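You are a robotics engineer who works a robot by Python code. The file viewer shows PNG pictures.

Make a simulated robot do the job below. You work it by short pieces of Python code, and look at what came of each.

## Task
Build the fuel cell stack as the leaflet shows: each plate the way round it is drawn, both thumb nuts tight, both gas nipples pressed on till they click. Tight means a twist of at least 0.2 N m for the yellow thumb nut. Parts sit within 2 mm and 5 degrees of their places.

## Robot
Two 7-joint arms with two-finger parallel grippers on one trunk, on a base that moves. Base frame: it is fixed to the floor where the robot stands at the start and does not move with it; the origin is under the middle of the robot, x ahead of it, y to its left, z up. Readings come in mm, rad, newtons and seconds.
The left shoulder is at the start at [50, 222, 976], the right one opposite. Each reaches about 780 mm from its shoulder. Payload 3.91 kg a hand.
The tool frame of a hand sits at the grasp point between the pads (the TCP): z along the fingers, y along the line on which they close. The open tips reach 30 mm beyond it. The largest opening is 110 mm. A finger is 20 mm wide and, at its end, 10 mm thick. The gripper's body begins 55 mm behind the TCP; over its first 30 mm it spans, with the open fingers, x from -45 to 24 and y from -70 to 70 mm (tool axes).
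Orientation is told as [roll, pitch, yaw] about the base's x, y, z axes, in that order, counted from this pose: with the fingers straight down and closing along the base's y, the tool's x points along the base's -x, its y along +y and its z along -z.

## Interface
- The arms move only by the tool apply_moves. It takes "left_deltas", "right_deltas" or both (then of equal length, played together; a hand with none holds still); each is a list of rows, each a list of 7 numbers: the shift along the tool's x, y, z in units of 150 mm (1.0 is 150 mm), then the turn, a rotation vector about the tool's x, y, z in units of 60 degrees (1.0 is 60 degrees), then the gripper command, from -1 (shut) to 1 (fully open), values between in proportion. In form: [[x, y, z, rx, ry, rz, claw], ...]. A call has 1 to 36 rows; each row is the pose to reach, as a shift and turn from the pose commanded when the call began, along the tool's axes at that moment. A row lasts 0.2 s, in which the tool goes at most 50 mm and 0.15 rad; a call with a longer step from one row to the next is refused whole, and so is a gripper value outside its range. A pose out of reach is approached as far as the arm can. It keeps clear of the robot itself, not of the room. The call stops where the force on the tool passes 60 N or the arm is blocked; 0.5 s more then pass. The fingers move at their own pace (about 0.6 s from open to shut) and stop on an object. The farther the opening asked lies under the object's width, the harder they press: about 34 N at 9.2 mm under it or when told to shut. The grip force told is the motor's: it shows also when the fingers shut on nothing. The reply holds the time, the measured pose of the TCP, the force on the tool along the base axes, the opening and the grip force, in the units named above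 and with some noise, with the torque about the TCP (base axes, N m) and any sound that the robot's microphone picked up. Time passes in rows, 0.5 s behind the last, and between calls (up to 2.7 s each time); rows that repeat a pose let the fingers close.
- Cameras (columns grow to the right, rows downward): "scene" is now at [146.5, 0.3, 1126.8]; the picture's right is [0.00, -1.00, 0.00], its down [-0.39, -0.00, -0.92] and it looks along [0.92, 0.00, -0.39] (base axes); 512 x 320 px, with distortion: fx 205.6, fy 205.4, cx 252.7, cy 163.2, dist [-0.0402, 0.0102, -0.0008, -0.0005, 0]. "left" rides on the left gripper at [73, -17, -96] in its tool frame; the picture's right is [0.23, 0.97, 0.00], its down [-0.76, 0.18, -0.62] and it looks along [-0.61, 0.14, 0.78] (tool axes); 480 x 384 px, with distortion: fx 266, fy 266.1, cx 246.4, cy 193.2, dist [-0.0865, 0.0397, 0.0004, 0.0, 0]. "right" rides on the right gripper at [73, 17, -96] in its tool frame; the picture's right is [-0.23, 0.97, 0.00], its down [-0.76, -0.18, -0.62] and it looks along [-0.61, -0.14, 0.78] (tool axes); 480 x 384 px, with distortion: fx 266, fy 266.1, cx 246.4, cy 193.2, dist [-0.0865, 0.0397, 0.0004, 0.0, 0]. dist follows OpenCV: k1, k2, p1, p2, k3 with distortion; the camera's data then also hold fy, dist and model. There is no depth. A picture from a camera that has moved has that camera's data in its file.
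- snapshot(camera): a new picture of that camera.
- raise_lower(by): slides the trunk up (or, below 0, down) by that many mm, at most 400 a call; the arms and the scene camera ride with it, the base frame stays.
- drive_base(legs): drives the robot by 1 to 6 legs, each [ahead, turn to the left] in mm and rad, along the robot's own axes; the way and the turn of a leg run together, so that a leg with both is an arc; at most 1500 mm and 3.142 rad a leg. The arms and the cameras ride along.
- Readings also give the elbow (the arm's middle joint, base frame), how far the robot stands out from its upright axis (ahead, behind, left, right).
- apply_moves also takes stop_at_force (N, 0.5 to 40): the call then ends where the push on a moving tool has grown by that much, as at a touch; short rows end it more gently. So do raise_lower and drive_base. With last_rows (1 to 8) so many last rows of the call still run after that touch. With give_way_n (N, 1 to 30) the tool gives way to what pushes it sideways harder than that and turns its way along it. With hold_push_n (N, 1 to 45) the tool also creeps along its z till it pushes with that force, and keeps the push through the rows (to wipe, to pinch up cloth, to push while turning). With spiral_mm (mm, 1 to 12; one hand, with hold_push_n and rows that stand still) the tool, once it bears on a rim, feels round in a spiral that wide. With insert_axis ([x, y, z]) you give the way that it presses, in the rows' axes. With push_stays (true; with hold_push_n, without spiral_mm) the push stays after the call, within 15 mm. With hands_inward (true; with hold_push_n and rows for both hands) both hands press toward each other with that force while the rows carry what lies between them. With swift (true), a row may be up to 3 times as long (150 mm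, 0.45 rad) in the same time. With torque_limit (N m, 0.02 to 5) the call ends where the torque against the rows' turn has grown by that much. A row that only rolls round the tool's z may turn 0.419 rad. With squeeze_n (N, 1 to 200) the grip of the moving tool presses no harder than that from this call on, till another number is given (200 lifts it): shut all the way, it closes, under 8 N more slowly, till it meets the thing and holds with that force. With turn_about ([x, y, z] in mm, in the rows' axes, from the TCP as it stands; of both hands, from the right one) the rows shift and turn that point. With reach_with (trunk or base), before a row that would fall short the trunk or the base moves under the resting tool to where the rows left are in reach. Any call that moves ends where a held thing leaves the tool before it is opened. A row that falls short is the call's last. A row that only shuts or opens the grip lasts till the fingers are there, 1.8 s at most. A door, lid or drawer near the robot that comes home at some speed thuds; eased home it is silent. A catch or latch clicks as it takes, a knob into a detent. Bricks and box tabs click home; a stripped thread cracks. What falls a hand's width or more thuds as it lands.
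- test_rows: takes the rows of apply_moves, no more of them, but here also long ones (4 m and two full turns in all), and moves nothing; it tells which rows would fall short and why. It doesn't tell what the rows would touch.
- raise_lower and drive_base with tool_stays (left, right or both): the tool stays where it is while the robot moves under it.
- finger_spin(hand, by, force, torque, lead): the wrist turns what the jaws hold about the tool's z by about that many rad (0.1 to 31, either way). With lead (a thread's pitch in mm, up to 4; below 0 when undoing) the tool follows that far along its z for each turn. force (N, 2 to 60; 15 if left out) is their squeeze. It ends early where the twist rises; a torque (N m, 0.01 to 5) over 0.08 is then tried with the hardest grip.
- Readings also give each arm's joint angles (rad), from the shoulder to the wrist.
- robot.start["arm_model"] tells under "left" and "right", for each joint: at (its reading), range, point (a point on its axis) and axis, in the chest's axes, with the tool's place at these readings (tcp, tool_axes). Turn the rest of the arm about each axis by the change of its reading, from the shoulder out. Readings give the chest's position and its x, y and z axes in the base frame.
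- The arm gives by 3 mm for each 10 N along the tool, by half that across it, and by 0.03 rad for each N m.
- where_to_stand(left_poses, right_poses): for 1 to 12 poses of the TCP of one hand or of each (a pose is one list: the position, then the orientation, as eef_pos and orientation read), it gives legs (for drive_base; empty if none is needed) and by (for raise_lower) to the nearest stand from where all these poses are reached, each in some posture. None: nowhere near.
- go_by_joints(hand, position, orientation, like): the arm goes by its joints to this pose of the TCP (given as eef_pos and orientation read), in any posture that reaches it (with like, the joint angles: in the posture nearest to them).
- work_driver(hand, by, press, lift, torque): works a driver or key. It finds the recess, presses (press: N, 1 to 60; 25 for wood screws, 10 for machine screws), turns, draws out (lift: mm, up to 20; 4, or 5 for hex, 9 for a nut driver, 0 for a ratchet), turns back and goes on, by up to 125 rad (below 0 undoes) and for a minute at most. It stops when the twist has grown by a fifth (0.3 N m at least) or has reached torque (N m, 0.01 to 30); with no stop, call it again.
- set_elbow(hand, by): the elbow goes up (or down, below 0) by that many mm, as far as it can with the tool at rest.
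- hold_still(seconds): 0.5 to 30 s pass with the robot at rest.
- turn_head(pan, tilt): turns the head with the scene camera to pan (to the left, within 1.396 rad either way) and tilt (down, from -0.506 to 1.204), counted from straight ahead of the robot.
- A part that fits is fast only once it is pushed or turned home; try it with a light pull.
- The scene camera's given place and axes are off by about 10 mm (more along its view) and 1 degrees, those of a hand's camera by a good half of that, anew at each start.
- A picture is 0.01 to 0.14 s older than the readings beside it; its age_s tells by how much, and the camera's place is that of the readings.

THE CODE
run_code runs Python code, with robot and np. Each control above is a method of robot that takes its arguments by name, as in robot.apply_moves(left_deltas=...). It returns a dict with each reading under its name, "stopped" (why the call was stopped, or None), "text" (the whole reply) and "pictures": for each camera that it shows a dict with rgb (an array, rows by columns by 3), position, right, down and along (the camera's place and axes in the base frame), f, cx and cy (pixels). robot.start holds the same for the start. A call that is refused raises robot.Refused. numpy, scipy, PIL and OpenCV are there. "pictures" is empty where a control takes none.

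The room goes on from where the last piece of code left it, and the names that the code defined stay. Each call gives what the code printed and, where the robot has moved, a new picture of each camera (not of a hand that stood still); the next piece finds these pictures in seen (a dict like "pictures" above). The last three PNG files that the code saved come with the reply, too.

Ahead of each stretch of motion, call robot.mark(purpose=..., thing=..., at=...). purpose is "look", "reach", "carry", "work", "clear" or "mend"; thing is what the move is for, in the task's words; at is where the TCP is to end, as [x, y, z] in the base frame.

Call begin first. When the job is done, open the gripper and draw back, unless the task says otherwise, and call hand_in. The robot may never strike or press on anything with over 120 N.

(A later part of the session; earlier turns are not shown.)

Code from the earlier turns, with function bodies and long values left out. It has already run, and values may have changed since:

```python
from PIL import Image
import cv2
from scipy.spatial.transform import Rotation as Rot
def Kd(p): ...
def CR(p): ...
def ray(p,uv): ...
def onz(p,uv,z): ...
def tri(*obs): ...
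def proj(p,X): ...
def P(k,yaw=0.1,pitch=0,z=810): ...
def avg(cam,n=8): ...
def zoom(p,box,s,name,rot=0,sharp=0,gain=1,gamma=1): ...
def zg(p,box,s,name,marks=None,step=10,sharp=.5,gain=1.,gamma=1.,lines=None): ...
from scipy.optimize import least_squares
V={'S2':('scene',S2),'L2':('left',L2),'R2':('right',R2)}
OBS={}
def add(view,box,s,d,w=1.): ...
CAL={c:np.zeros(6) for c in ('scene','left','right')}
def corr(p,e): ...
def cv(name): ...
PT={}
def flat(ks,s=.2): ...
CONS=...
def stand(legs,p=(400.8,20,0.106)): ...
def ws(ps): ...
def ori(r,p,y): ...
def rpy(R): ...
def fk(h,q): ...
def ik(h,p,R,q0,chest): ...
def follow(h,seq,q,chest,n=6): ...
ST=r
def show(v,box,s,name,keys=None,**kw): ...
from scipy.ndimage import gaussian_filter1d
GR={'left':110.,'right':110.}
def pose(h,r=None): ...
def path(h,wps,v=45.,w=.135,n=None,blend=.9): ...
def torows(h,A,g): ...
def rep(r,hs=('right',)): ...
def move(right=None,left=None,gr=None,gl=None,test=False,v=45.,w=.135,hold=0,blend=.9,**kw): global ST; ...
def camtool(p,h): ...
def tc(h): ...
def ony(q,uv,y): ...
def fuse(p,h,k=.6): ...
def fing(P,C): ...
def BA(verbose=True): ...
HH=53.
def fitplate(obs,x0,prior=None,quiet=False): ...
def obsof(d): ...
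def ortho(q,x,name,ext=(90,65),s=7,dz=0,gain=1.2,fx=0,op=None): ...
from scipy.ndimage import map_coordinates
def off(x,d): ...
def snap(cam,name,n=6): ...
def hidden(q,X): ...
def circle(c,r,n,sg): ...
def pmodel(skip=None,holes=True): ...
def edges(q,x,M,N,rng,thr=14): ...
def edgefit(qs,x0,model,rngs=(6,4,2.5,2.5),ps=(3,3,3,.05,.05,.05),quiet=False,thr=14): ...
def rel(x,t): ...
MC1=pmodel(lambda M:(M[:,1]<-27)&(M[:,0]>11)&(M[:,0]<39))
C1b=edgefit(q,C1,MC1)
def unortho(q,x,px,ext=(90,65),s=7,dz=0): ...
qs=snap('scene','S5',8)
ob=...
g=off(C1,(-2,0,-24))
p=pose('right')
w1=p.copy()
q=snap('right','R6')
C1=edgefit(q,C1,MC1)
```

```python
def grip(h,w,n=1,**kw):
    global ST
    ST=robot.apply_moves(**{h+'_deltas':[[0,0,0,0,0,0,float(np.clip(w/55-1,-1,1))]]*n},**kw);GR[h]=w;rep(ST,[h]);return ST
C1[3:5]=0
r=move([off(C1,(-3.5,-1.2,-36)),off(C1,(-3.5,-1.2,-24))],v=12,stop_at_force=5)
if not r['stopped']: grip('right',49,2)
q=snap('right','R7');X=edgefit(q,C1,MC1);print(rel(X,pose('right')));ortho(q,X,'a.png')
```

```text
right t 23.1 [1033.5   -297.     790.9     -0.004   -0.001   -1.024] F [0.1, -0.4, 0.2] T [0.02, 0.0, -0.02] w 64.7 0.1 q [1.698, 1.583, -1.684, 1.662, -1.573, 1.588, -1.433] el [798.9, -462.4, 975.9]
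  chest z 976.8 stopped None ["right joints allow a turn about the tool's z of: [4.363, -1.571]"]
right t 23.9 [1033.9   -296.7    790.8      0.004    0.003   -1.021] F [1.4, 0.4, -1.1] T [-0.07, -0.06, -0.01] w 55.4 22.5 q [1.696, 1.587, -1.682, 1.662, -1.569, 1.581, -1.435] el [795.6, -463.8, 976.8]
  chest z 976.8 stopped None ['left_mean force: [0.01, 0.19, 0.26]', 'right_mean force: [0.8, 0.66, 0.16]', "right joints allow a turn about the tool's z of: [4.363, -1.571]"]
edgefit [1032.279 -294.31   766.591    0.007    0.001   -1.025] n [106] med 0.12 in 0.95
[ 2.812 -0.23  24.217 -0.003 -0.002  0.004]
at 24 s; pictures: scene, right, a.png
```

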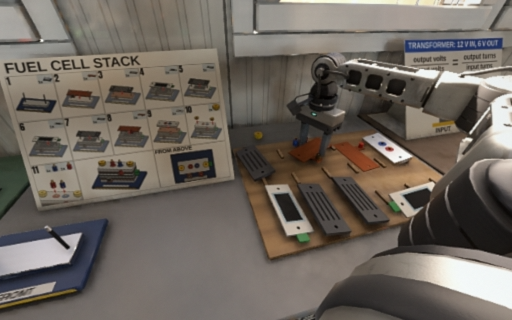

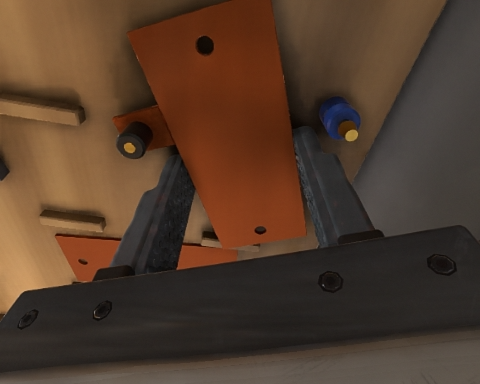

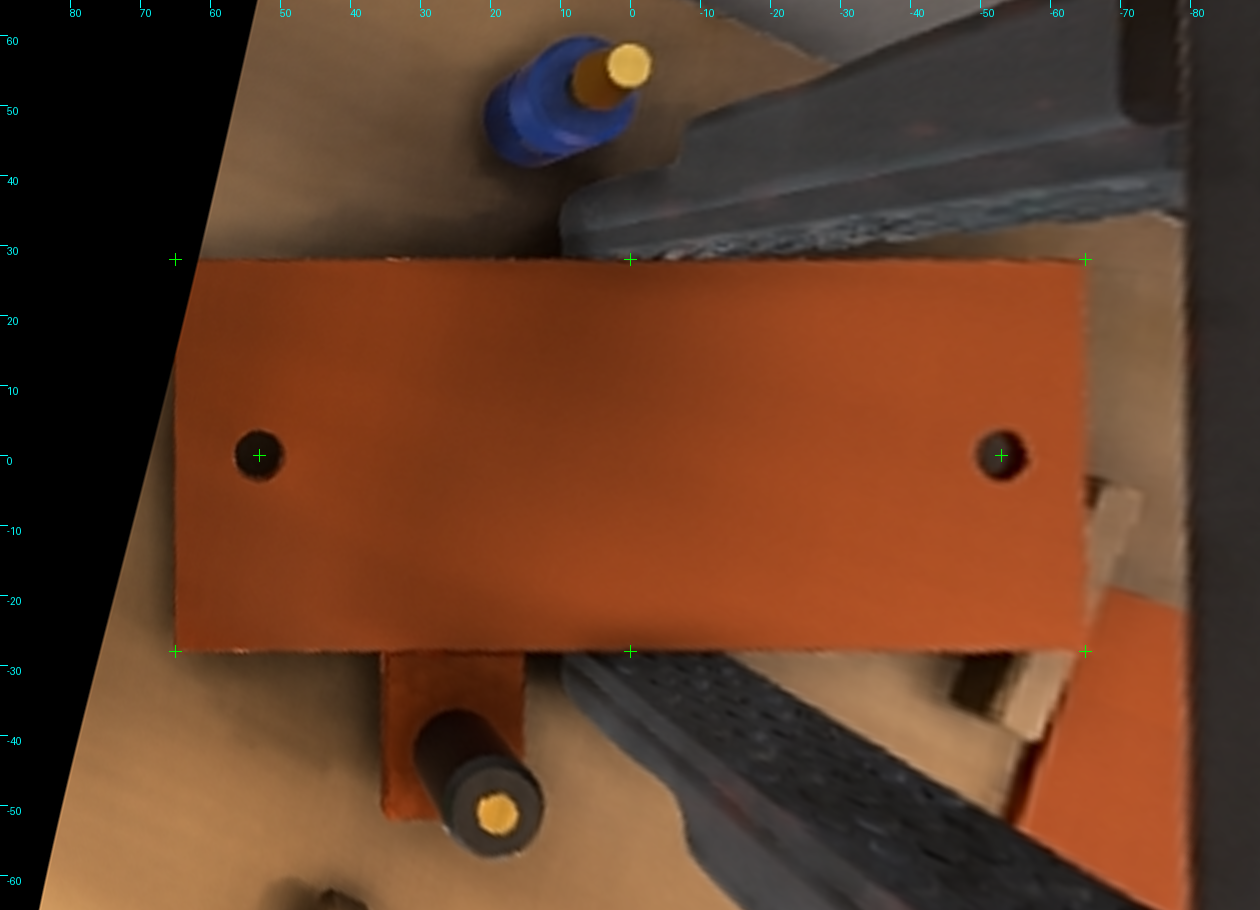

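```python
def rods():
    a,b=PT['tipL'],PT['tipR'];d=b-a;return np.array([*(a+b)[:2]/2,834.,0,0,np.arctan2(d[1],d[0])])
FX=rods();print(FX)
robot.mark(purpose='carry',thing='copper plate with the black post',at=[784.5,266,805])
p=pose('right');w1=p.copy();w1[2]+=55
W1=[w1,[870,-190,880,0,0,-1.25],[828,60,880,0,0,-1.4],off(FX,(0,42,-40))]
move(W1,test=True)
ST=robot.turn_head(pan=0.2,tilt=0.75)
move(W1,blend=.6)
q=snap('right','R8');snap('left','L8');snap('scene','S8')
show('R8',(60,0,400,280),4,'a.png',gain=1.2)
```

```text
[784.485 268.397 834.      0.      0.     -1.47 ]
17 rows every row is in reach
right t 29.6 [825.    272.8   871.3     0.     -0.001  -1.473] F [-0.8, -0.2, -2.1] T [0.0, -0.04, 0.0] w 55.4 22.4 q [1.763, -0.141, -1.592, 0.845, -1.396, 1.663, -0.068] el [814.8, -16.9, 1031.8]
  chest z 977.1 stopped None ["right joints allow a turn about the tool's z of: [3.142, -2.793]"]
R8 {'bFR': (508, 782), 'bFL': (210, 168), 'bBR': (744, 733), 'bBL': (537, 64), 'rodR': (607, 717), 'rodL': (400, 197), 'tipR': (573, 912), 'tipL': (270, 291), 'lab1': (354, 733), 'lab2': (105, 301), 'lab3': (410, 720), 'lab4': (175, 278), 'fBR': (915, 753), 'fFR': (417, 847)}
at 30 s; pictures: scene, right, a.png
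```

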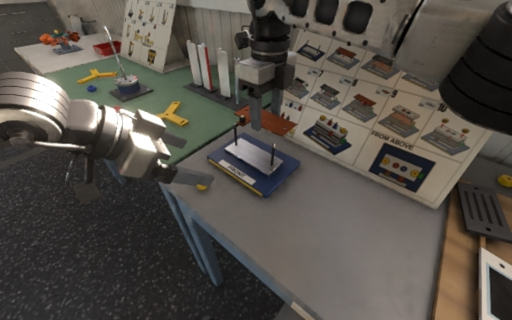

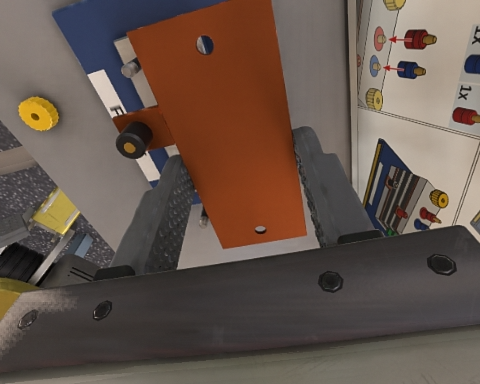

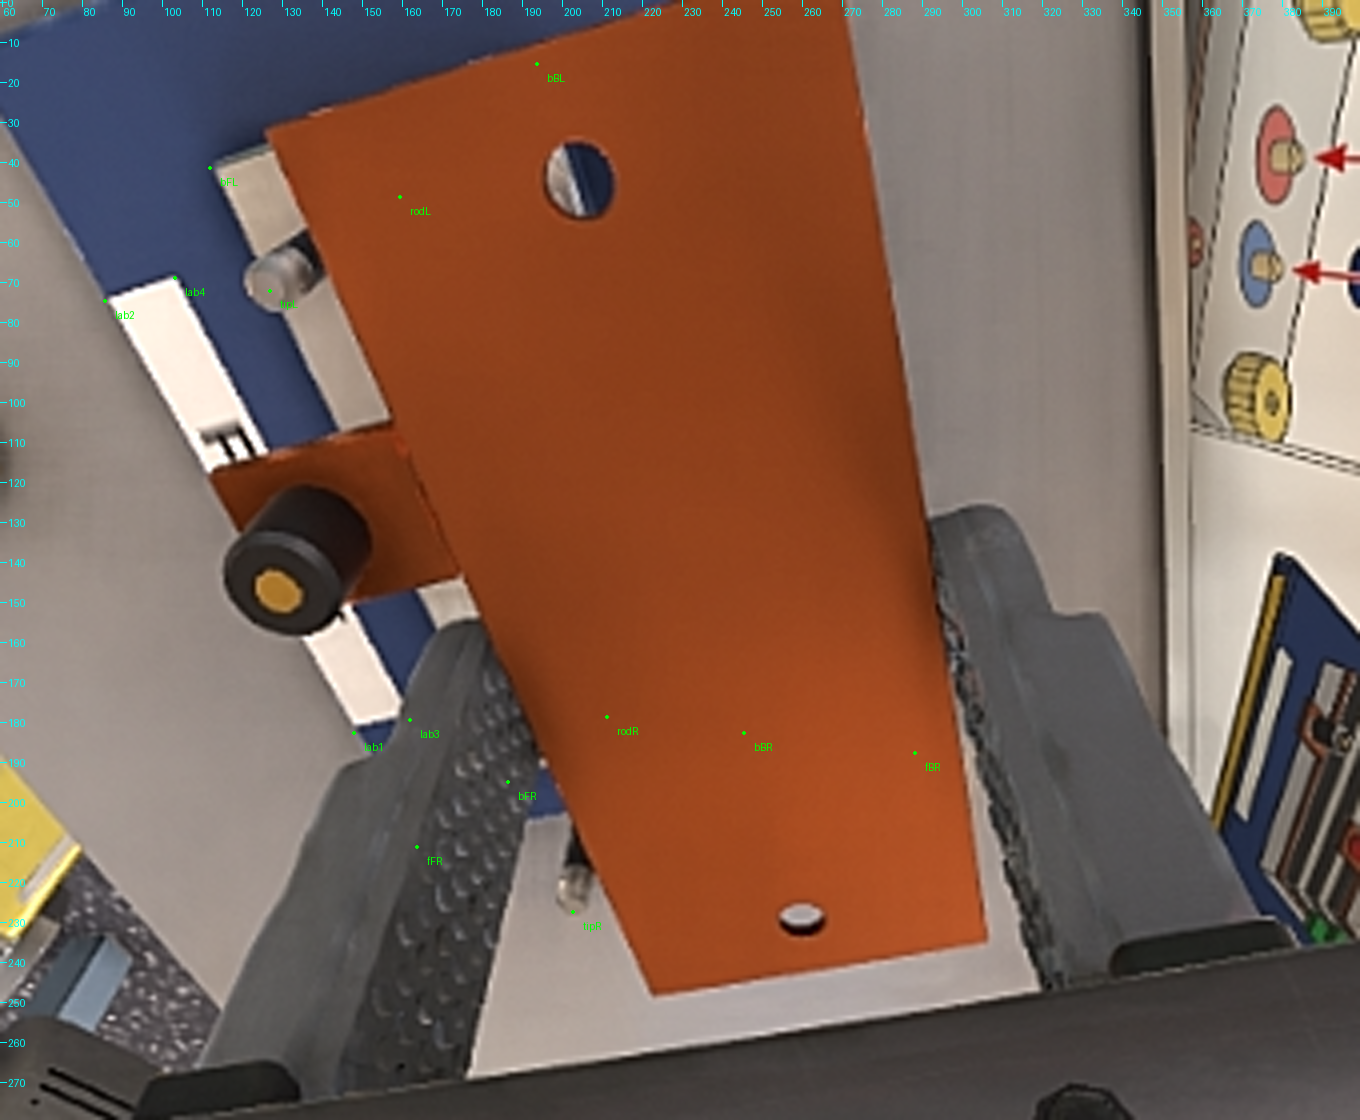

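```python
q=cv('R8');X=edgefit(q,off(pose('right'),(2.8,-.2,24.2)),MC1);print(rel(X,pose('right')))
def sheet(items,name):
    ims=[zg(q,(int(c[0])-r,int(c[1])-r,int(c[0])+r,int(c[1])+r),s,None,step=5,**kw) for q,c,r,s,kw in items]
    W_=Image.new('RGB',(sum(i.width for i in ims),max(i.height for i in ims)));x=0
    for i in ims: W_.paste(i,(x,0));x+=i.width
    W_.save(name)
sheet([(q,(130,68),20,16,dict(gain=1.3)),(q,(204,220),20,16,dict(gain=1.3))],'a.png')
ql=cv('L8');mk=[off(X,m)[:3] for m in [(65,28,0),(65,-28,0),(-65,28,0),(-65,-28,0),(53,0,0),(-53,0,0)]]
zg(ql,(160,160,310,230),9,'b.png',marks=proj(ql,mk+[PT['tipL'],PT['tipR']]),gain=1.5)
qs=cv('S8');zg(qs,(200,95,310,205),9,'c.png',marks=proj(qs,mk+[PT[k] for k in ('tipL','tipR','bFR','bFL','bBR','bBL')]),gain=1.5)
print(V['L8'][1]['position'],V['L4'][1]['position'])
```

```text
edgefit [824.946 275.536 846.642   0.001  -0.004  -1.474] n [108] med 0.09 in 0.94
[ 2.753  0.213 24.655 -0.001 -0.003  0.001]
[514.115 291.816 861.27 ] [514.618 292.543 859.727]
at 30 s; pictures: a.png, b.png, c.png
```

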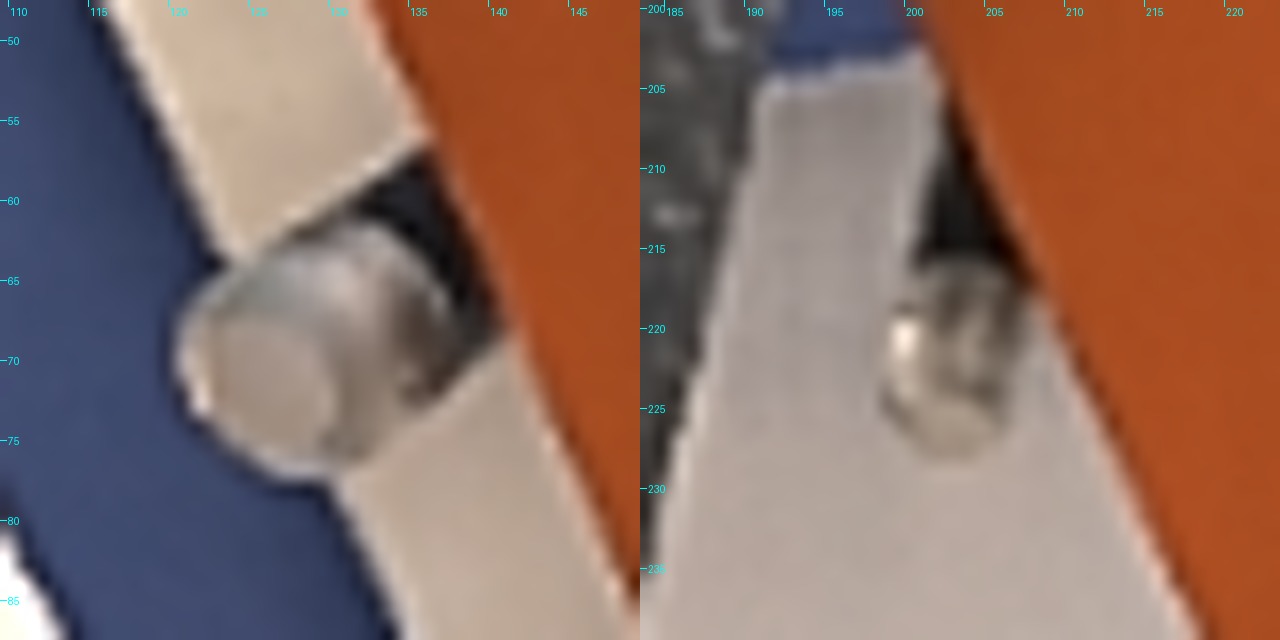

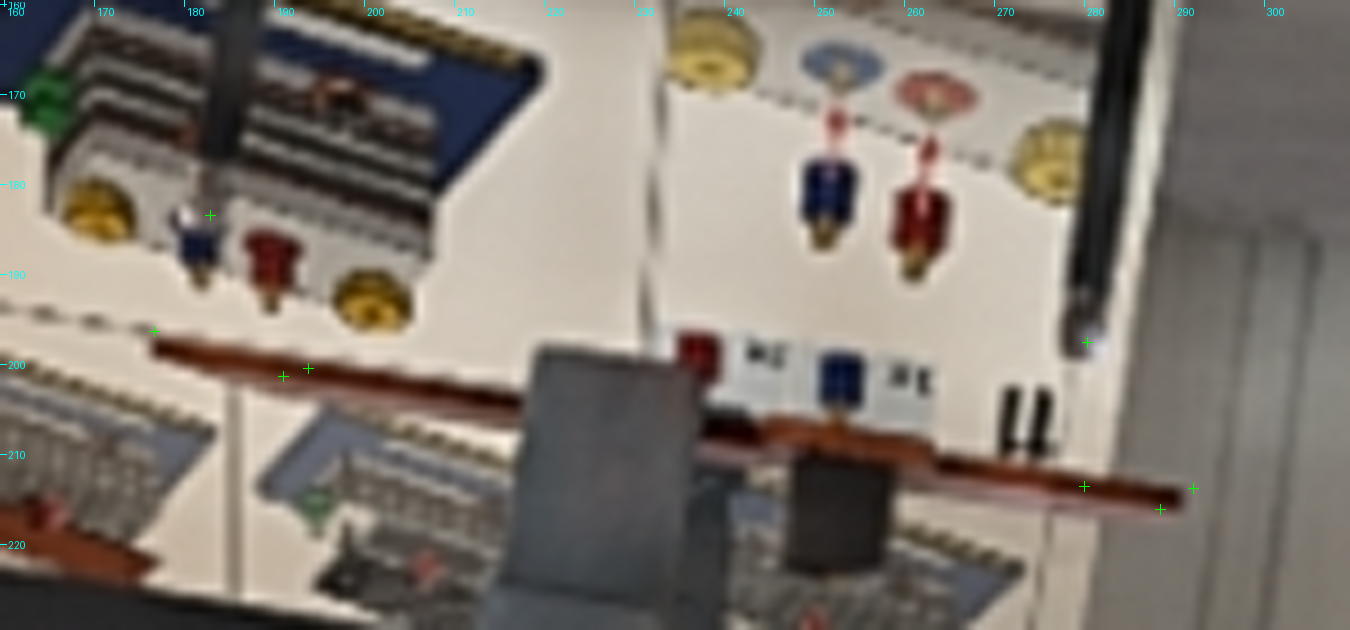

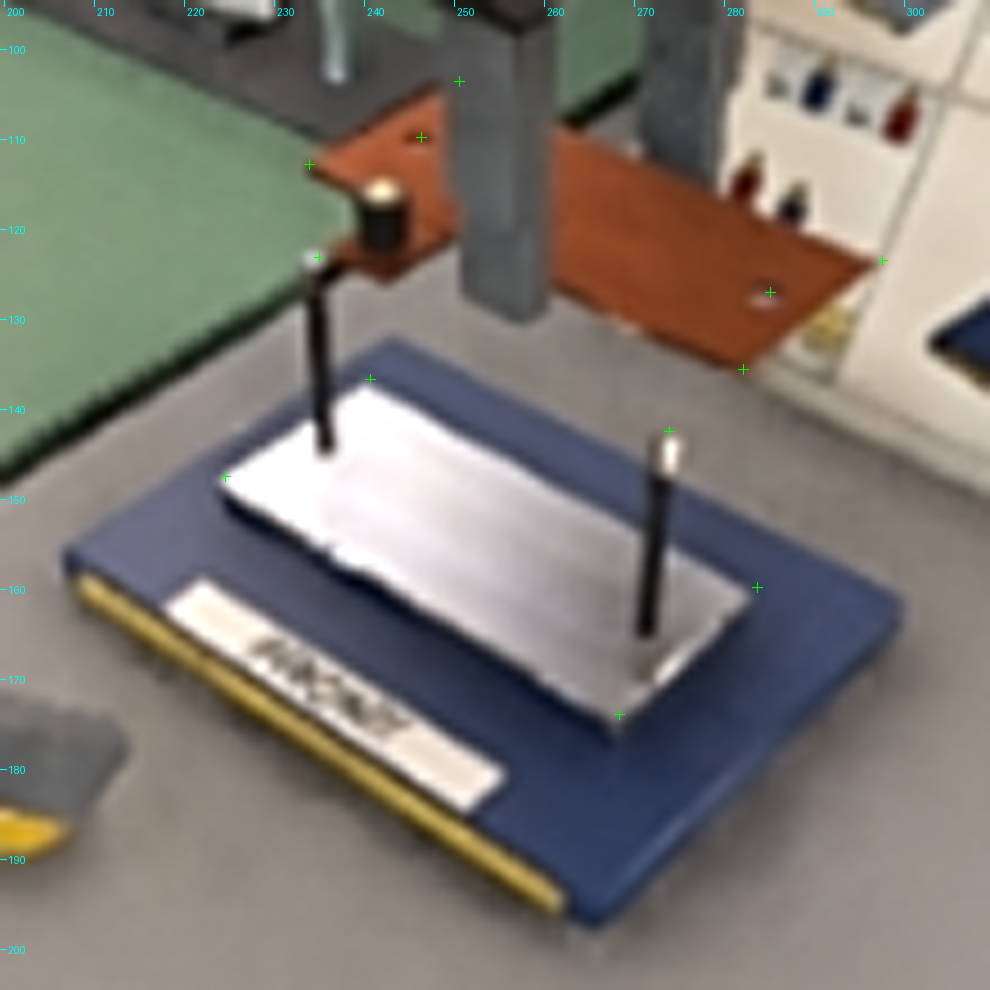

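```python
for z in (830,831,832,833,834):
    a=onz(q,(126.25,71.06),z);b=onz(q,(202.56,226.06),z);print(z,a,b,np.linalg.norm(a-b))
for k in list(OBS):
    if k[1] in('tipL','tipR'): OBS[k]=(OBS[k][0],.3)
add('R8',(.5,.5),1,{'tipL':(126.25,71.06),'tipR':(202.56,226.06)})
add('R8',(60,0),4,{'lab2':(106,301),'lab4':(177,275),'lab1':(355,727),'bFL':(214,171)})
add('L8',(160,160),9,{'tipL':(1082,357),'tipR':(197,230),'h8FR':(151,354),'h8FL':(1183,506)})
for k in ('bFR','bFL','rodR','rodL','lab1','lab2','lab3','lab4','nut1'): OBS[('L8',k)]=OBS[('L4',k)]
print('left shift',cv2.phaseCorrelate(V['L4'][1]['rgb'][30:150,160:340].mean(2),V['L8'][1]['rgb'][30:150,160:340].mean(2)))
for k,m in {'h8FR':(-65,-28,0),'h8FL':(65,-28,0)}.items(): OBS[('R8',k)]=(proj(q,off(X,m)[:3])[0],1.5)
add('S8',(200,95),9,{'h8FR':(742,374),'h8FL':(305,166),'bFL':(217,479),'bBL':(369,381),'bBR':(753,597),'bFR':(615,724),'lab2':(160,609),'lab4':(203,577),'lab1':(466,815),'lab3':(509,774)})
CONS.append(lambda P,C:np.array([(np.linalg.norm(P['h8FR']-P['h8FL'])-130)/.2,(np.linalg.norm(P['tipL']-P['tipR'])-106)/.15,(P['tipL'][2]-P['tipR'][2])/.2]))
for v,x in (('R6',edgefit(cv('R6'),C1,MC1)),('R5',edgefit(cv('R5'),C1,MC1))):
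    for k,m in {'c1n2':(53,0,0),'c1f2':(-53,0,0),'c1b2':(65,-28,0),'c1a2':(55,28,0)}.items(): OBS[(v,k)]=(proj(cv(v),off(x,m)[:3])[0],1.5)
CONS.append(lambda P,C:(np.linalg.norm(P['c1n2']-P['c1f2'])-106)/.15)
BA(['tipL','tipR','rodL','rodR','bFR','bFL','h8FR','h8FL','blue','c2f','nut1']);print(fing(PT,CAL)*.5)
q=cv('R8');X=edgefit(q,X,MC1);print(rods());Xh=edgefit(corr(V['R8'][1],CAL['right']),X,MC1);print(rel(Xh,pose('right')))
```

```text
830 [777.847 321.077 830.   ] [788.975 214.507 830.   ] 107.14938627221717
831 [778.306 321.25  831.   ] [789.35  215.488 831.   ] 106.3365452055667
832 [778.766 321.423 832.   ] [789.725 216.47  832.   ] 105.52370413891617
833 [779.225 321.596 833.   ] [790.1   217.451 833.   ] 104.71086307226562
834 [779.685 321.769 834.   ] [790.475 218.433 834.   ] 103.89802200561516
left shift ((0.17100392835835976, -0.13195020711960836), 0.9099996986719926)
edgefit [1031.606 -294.766  765.501    0.003   -0.004   -1.025] n [137] med 0.14 in 0.95
edgefit [1031.474 -295.515  764.93    -0.003   -0.007   -1.026] n [106] med 0.15 in 0.96
scene [-2.4  7.   4.9] [-19.8   1.1  -6.3] sd [1.4 1.6 1.2] [3.2 2.7 2.4]
left [-4.5  2.4 -9.2] [ 5.5 -2.1  7.7] sd [0.6 0.7 0.6] [3.1 2.8 1.9]
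right [ 4.  -0.8  4.8] [-0.3 -7.8  6.6] sd [0.4 0.5 0.5] [2.2 1.9 1.8]
S2 rms 0.29 [-1.4 -0.5 -0.7] [1.2 0.5 0.3] []
L2 rms 0.25 [-1.2  0.   0.6] [-0.3  1.  -0. ] []
R2 rms 0.35 [-1.9  1.9  1.4] [-1.6  0.4 -1.2] [('fFR', 1.0)]
L3 rms 0.32 [ 0.5 -0.1  0.2] [-0.1 -1.4 -0.9] []
R3 rms 0.28 [-0.  -0.3  0.1] [ 0.9  0.6 -0.6] []
R4 rms 0.14 [-0.3 -0.3  0.5] [-0.7  0.2 -0.6] []
L4 rms 0.54 [-0.3 -0.2 -0.1] [0.1 0.6 0.1] [('tipL', 1.5)]
S4 rms 0.28 [-0.6  0.6  0. ] [-0.3  0.1  0. ] [('rodR', 1.1)]
R5 rms 0.10 [0.3 0.6 0. ] [0.2 0.2 1.3] []
R6 rms 0.04 [ 0.2  0.1 -0.5] [ 0.2 -0.2 -0. ] []
R8 rms 0.37 [ 0.  -0.4  0.6] [-0.1  0.6 -0.2] []
L8 rms 0.35 [-0.   0.1 -1.1] [0.2 1.3 0.6] []
S8 rms 0.27 [ 1.1  1.  -0.2] [-1.1 -0.7  0. ] []
bFR [762.8 200.9 774. ] [0.5 0.5 0.7]
bFL [750.  329.6 774.2] [0.6 0.5 0.7]
rodR [789.5 215.6 774.4] [0.5 0.5 0.7]
rodL [778.6 320.8 774.3] [0.6 0.5 0.7]
tipR [789.5 215.5 832.6] [0.5 0.5 0.6]
tipL [778.5 321.  832.5] [0.6 0.5 0.6]
nut1 [658.2 288.7 763.9] [0.7 0.5 0.7]
c2f [1047.7 -399.7  758.1] [0.8 1.4 1.2]
blue [1071.  -259.9  781.3] [0.9 0.8 1.2]
h8FR [803.5 208.  848. ] [0.5 0.5 0.7]
h8FL [790.6 337.3 846.8] [0.6 0.5 0.7]
[ 0.515 -0.517  0.344 -0.176 -0.157  0.126  0.166 -0.253  0.066  0.185 -0.183  0.433]
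edgefit [825.132 275.37  847.781  -0.002  -0.003  -1.474] n [108] med 0.09 in 0.94
[784.032 268.259 834.      0.      0.     -1.467]
edgefit [825.182 275.799 847.147  -0.002  -0.003  -1.474] n [108] med 0.09 in 0.94
[ 2.991  0.474 24.15   0.002 -0.002  0.001]
at 30 s; pictures: none, as the robot has not moved
```

```python
def retarget(X,Xd,h='right'):
    p=pose(h);D=ori(*Xd[3:])@ori(*X[3:]).T;o=rpy(D@ori(*p[3:]));o[2]+=2*np.pi*np.round((p[5]+Xd[5]-X[5]-o[2])/2/np.pi)
    return np.r_[Xd[:3]+D@(p[:3]-X[:3]),o]
FX=rods();FX[2]=832.5
def atz(x,z): y=np.array(x,float);y[2]=z;return y
t=retarget(X,atz(FX,837.5));print(t)
move([atz(t,t[2]+5),t],v=25,blend=.4)
def lookfix(n,guess,model):
    q=snap('right','R%d'%n);ql=snap('left','L%d'%n);ql={**cv('L8'),'rgb':ql['rgb']}
    X=edgefit(q,guess,model);print('in hand',rel(X,pose('right')))
    mk=[off(X,m)[:3] for m in [(65,-28,0),(-65,-28,0),(53,0,0),(-53,0,0)]]
    tips=[PT['tipL'],PT['tipR']]
    sheet([(q,proj(q,m)[0],20,14,dict(gain=1.3,marks=proj(q,tips))) for m in mk[2:]],'a.png')
    zg(ql,(160,105,315,225),8,'b.png',marks=proj(ql,mk[:2]+tips+[PT['bFR'],PT['bFL']]),gain=1.5)
    show('R%d'%n,(40,0,400,270),3,'c.png',keys=['lab1','lab2','lab3','lab4','nut1','bFL','fFR'])
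    return q,ql,X
q,ql,X=lookfix(9,off(pose('right'),(3,.4,24.2)),MC1)
```

```text
[783.867 265.615 861.011   0.002   0.002  -1.466]
right t 30.8 [786.5   264.8   862.4     0.002  -0.002  -1.466] F [0.4, -0.2, -1.5] T [-0.03, -0.03, 0.0] w 55.4 22.3 q [1.758, -0.112, -1.59, 1.038, -1.393, 1.632, 0.086] el [820.6, -20.9, 1029.9]
  chest z 977.1 stopped None ["right joints allow a turn about the tool's z of: [2.967, -2.967]"]
edgefit [785.997 268.45  838.113  -0.002  -0.004  -1.469] n [109] med 0.11 in 0.94
in hand [ 3.731 -0.167 24.279  0.004 -0.002  0.003]
R9 {'lab1': (432, 531), 'lab2': (264, 173), 'lab3': (478, 521), 'lab4': (325, 153), 'nut1': (81, 313), 'bFL': (373, 58), 'fFR': (472, 624)}
at 31 s; pictures: scene, right, a.png, b.png, c.png
```

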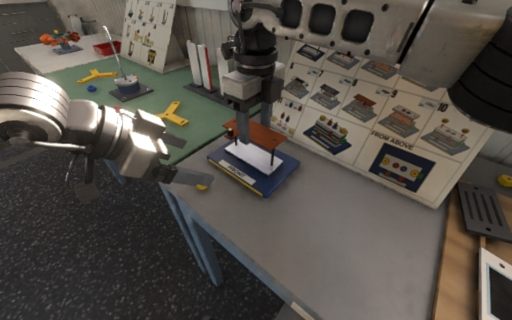

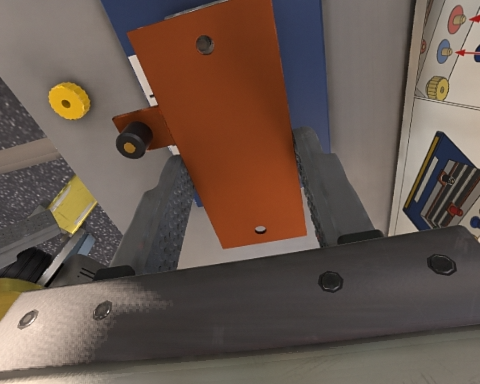

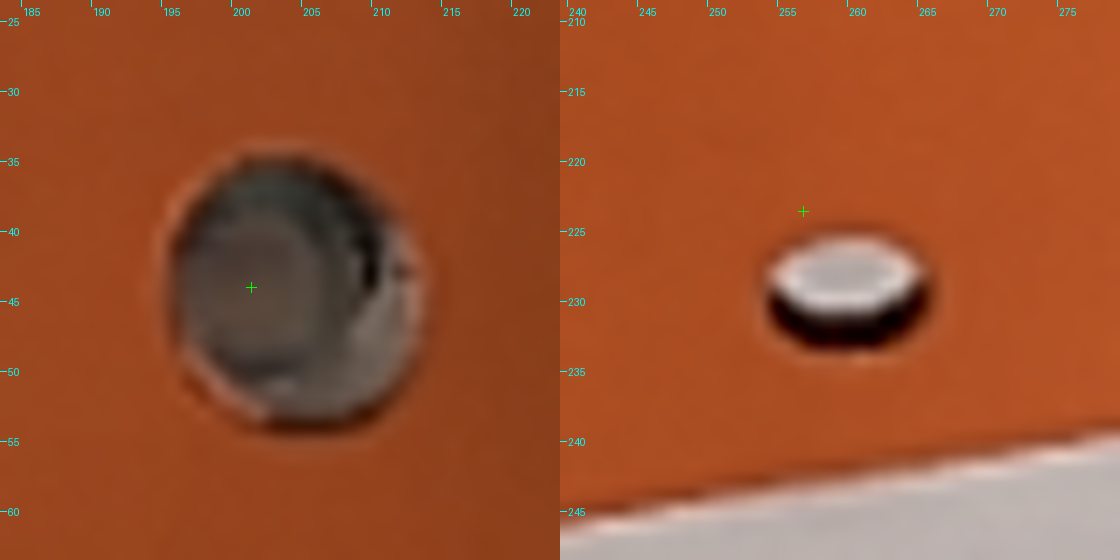

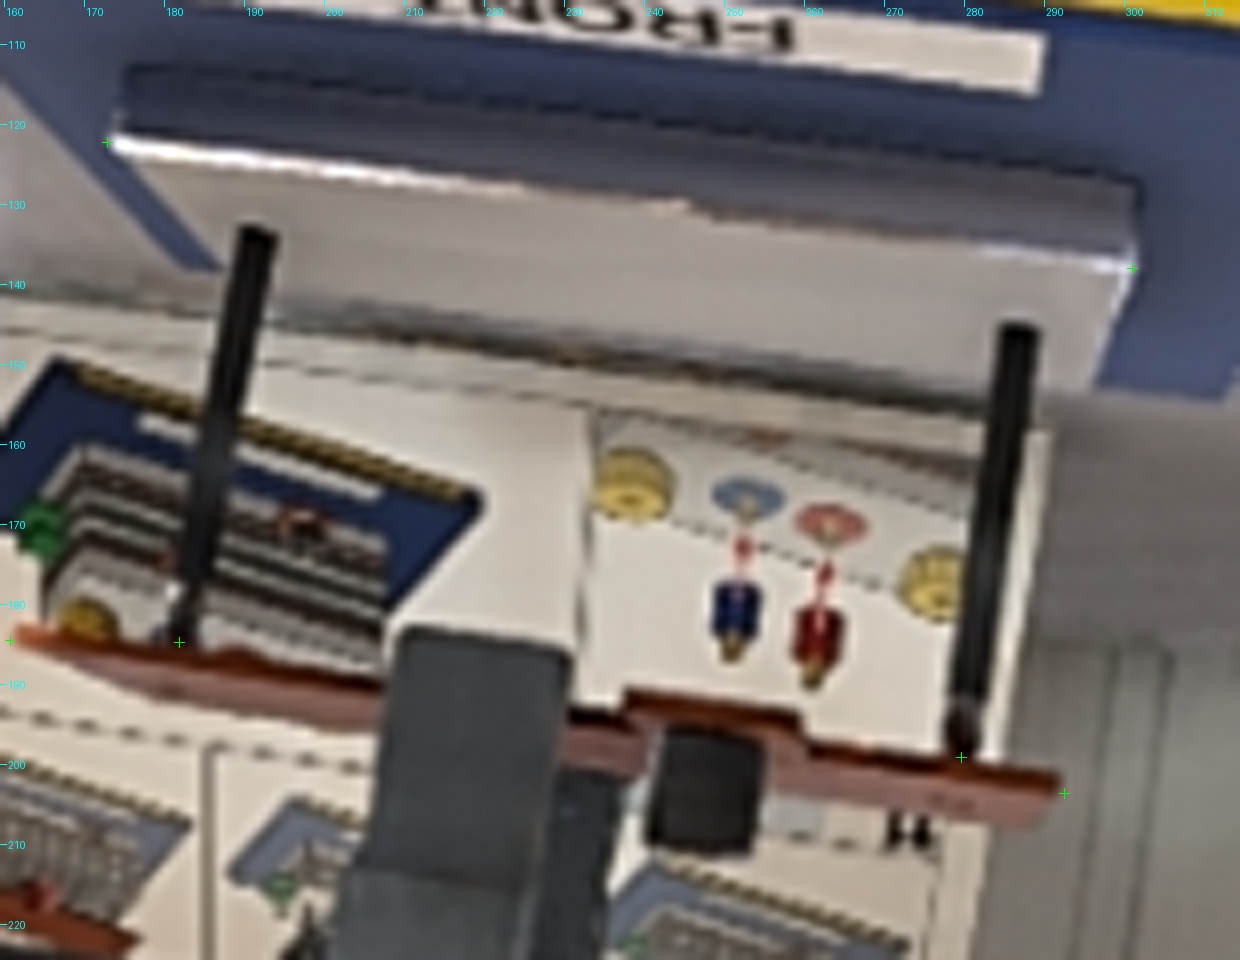

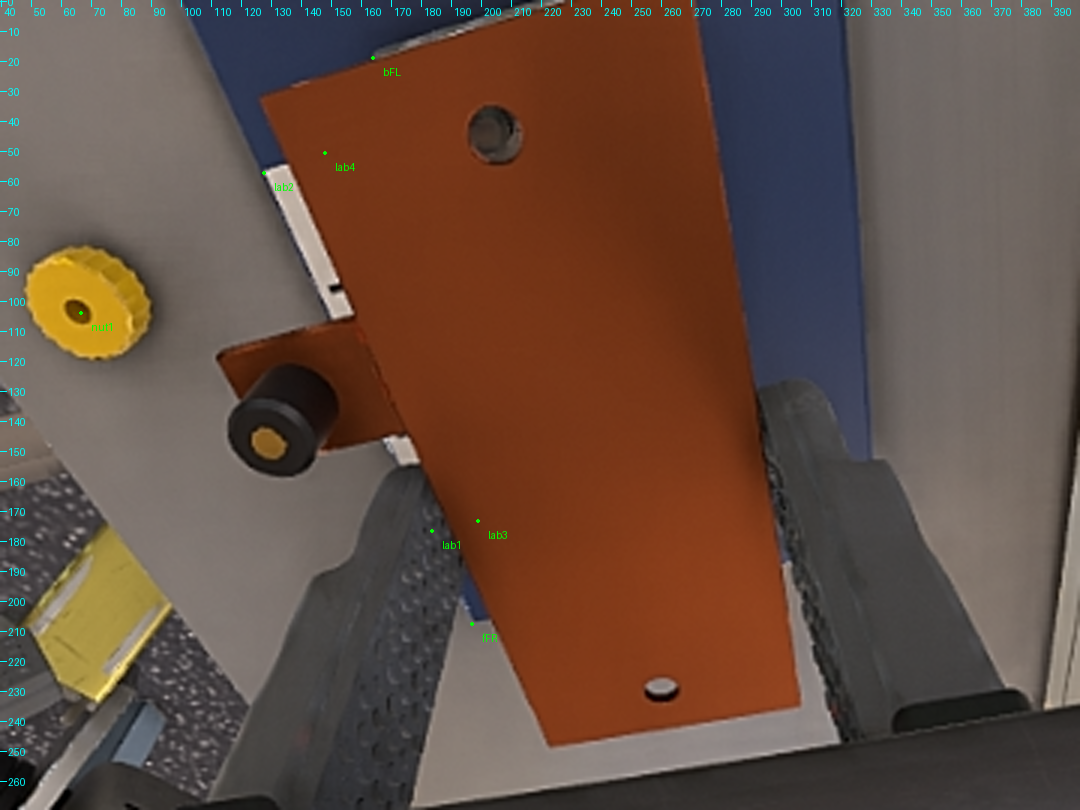

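```python
t=retarget(X,atz(FX,837));print(t)
move([t,atz(t,t[2]-10)],v=3,blend=.3,stop_at_force=5)
q,ql,X=lookfix(10,off(pose('right'),(3,.4,24.2)),pmodel(lambda M:(M[:,1]<-27)&(M[:,0]>11)&(M[:,0]<39),False))
```

```text
[784.493 264.497 861.27    0.004   0.002  -1.464]
right t 32.3 [783.8   265.8   849.8     0.002  -0.002  -1.466] F [0.0, -0.5, -2.6] T [-0.01, -0.03, -0.02] w 55.4 22.5 q [1.738, -0.11, -1.6, 1.056, -1.403, 1.614, 0.098] el [822.0, -22.1, 1023.5]
  chest z 977.1 stopped None ["right joints allow a turn about the tool's z of: [2.967, -2.967]"]
edgefit [782.97  269.162 826.325  -0.002  -0.005  -1.468] n [80] med 0.11 in 0.95
in hand [ 3.477 -0.521 23.467  0.004 -0.003  0.002]
R10 {'lab1': (435, 556), 'lab2': (258, 185), 'lab3': (483, 546), 'lab4': (322, 164), 'nut1': (67, 332), 'bFL': (374, 65), 'fFR': (476, 650)}
at 32 s; pictures: scene, right, a.png, b.png, c.png
```

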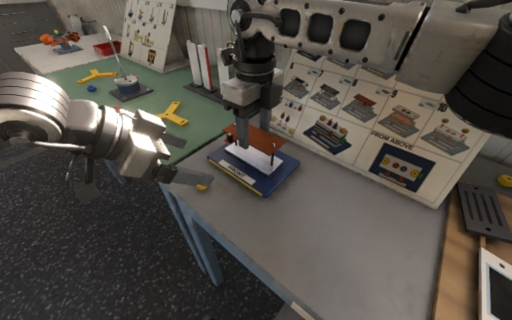

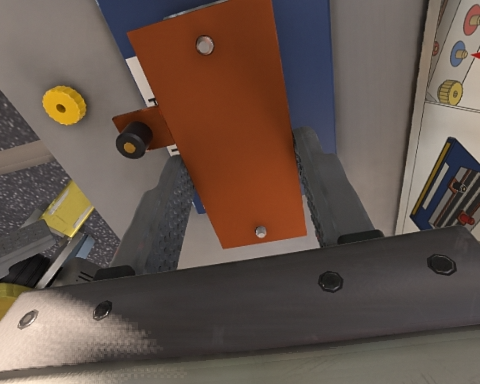

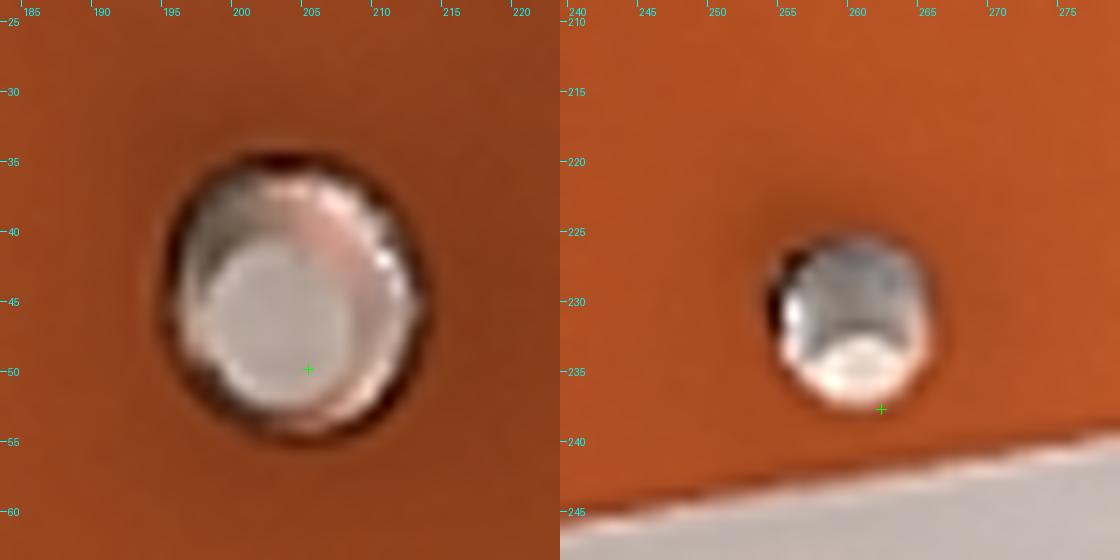

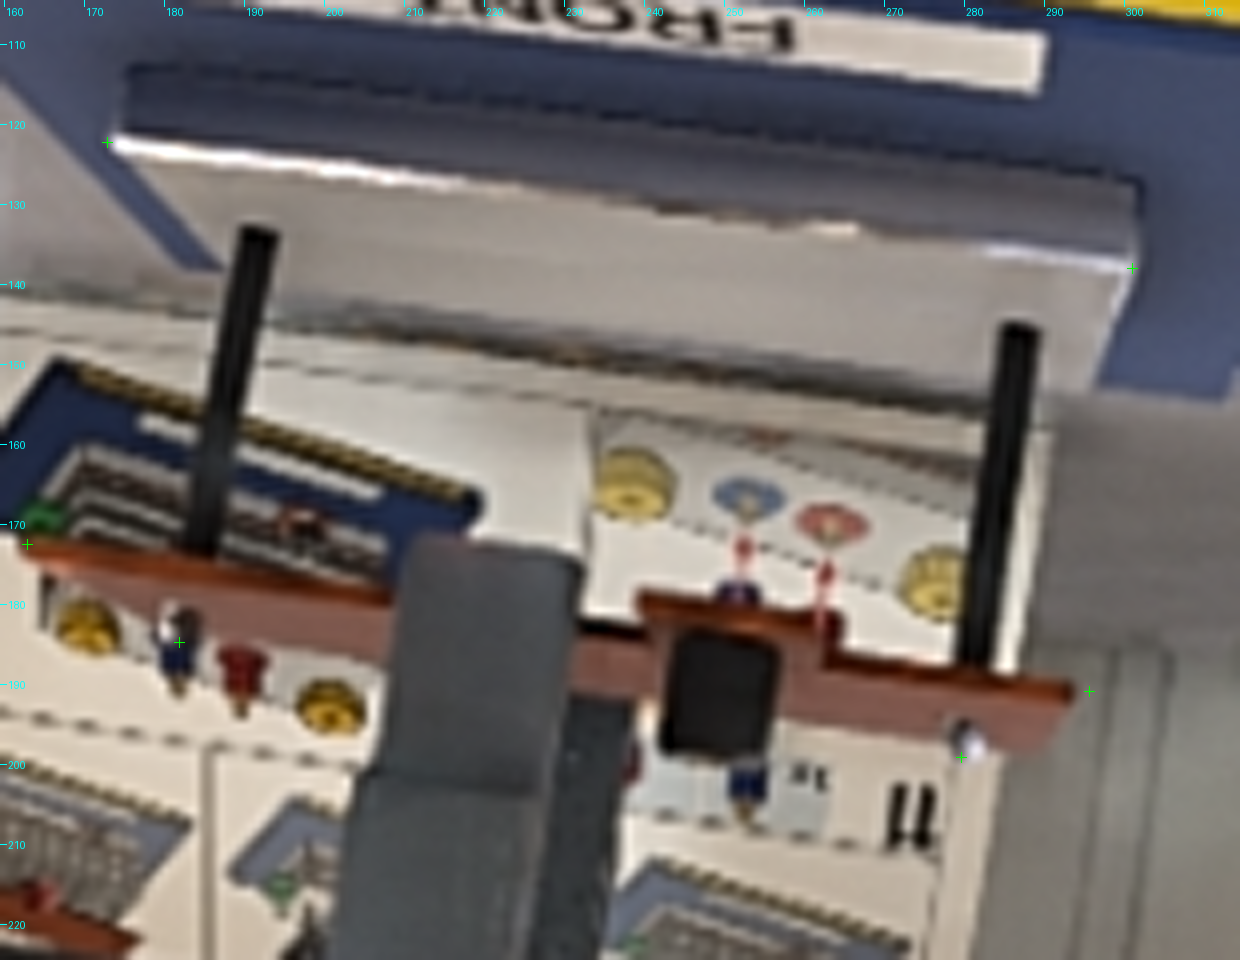

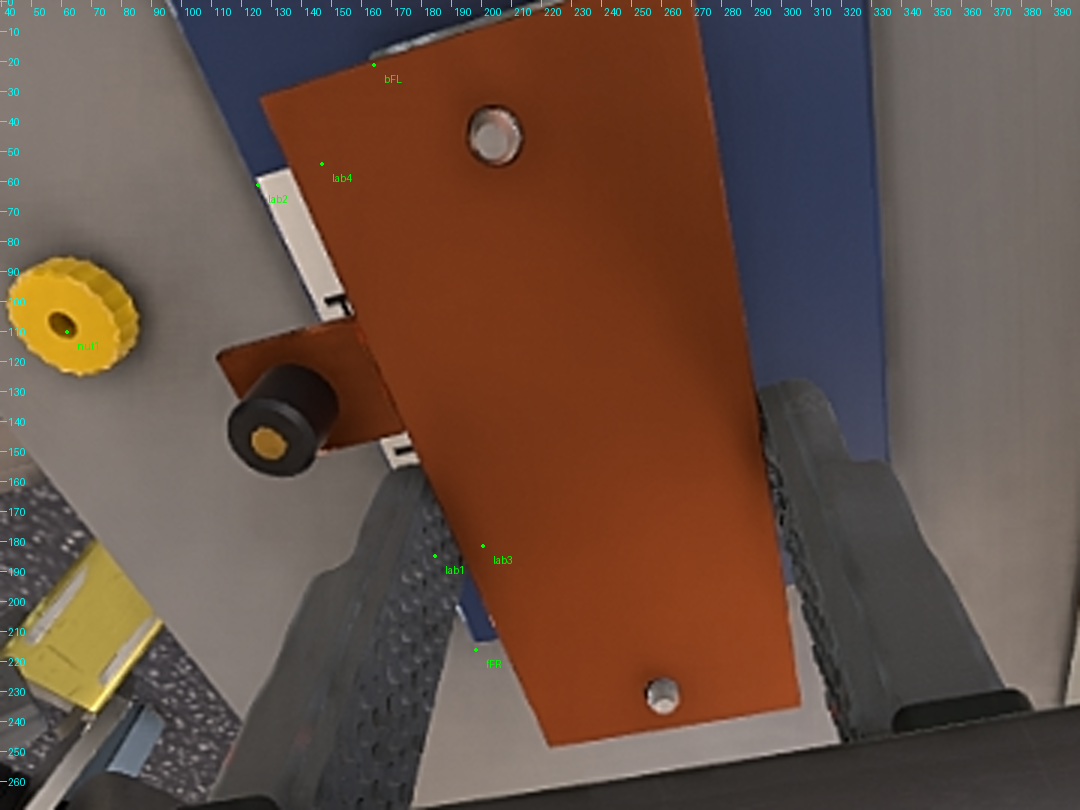

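```python
GOOD=dict(q=V['R10'][1],tcp=pose('right'))
p=pose('right')
def down(h,dz,slow=6,f=6,vs=1.5,vf=5,dxy=(0,0),**kw):
    """straight down, the last mm slowly, with a force stop"""
    global ST
    p=pose(h);n1=int(np.ceil((dz-slow)/vf));n2=int(np.ceil(slow/vs))
    zs=np.r_[np.linspace(0,dz-slow,n1+1)[1:],np.linspace(dz-slow,dz,n2+1)[1:]]
    A=np.array([atz(p,p[2]-z) for z in zs]);A[:,:2]+=dxy
    ST=robot.apply_moves(**{h+'_deltas':torows(h,A,GR[h])},stop_at_force=f,**kw);rep(ST,[h]);return ST
down('right',51.5)
MC1n=pmodel(lambda M:(M[:,1]<-27)&(M[:,0]>11)&(M[:,0]<39),False)
q,ql,X=lookfix(11,off(pose('right'),(3,.4,24.2)),MC1n)
```

```text
right t 35.3 [783.4   265.7   806.3     0.004   0.004  -1.465] F [0.3, -0.4, 1.4] T [-0.04, 0.06, -0.01] w 55.4 22.3 q [1.665, -0.099, -1.646, 1.086, -1.45, 1.536, 0.112] el [824.8, -21.4, 1003.7]
  chest z 977.1 stopped stopped in row 13 (right hand): the force on the tool changed by as much as was asked; the commanded pose now lies on the row's line, as far along as the tool got ["right joints allow a turn about the tool's z of: [2.967, -2.967]", "stopped in row 13 (right hand): the force on the tool changed by as much as was asked; the commanded pose now lies on the row's line, as far along as the tool got"]
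edgefit [783.966 269.015 782.345  -0.001   0.002  -1.468] n [74] med 0.08 in 0.98
in hand [ 3.141  0.817 23.971  0.005 -0.002  0.003]
R11 {'lab1': (398, 669), 'lab2': (158, 247), 'lab3': (454, 659), 'lab4': (236, 221), 'bFL': (288, 99), 'fFR': (450, 766)}
at 35 s; pictures: scene, right, a.png, b.png, c.png
```

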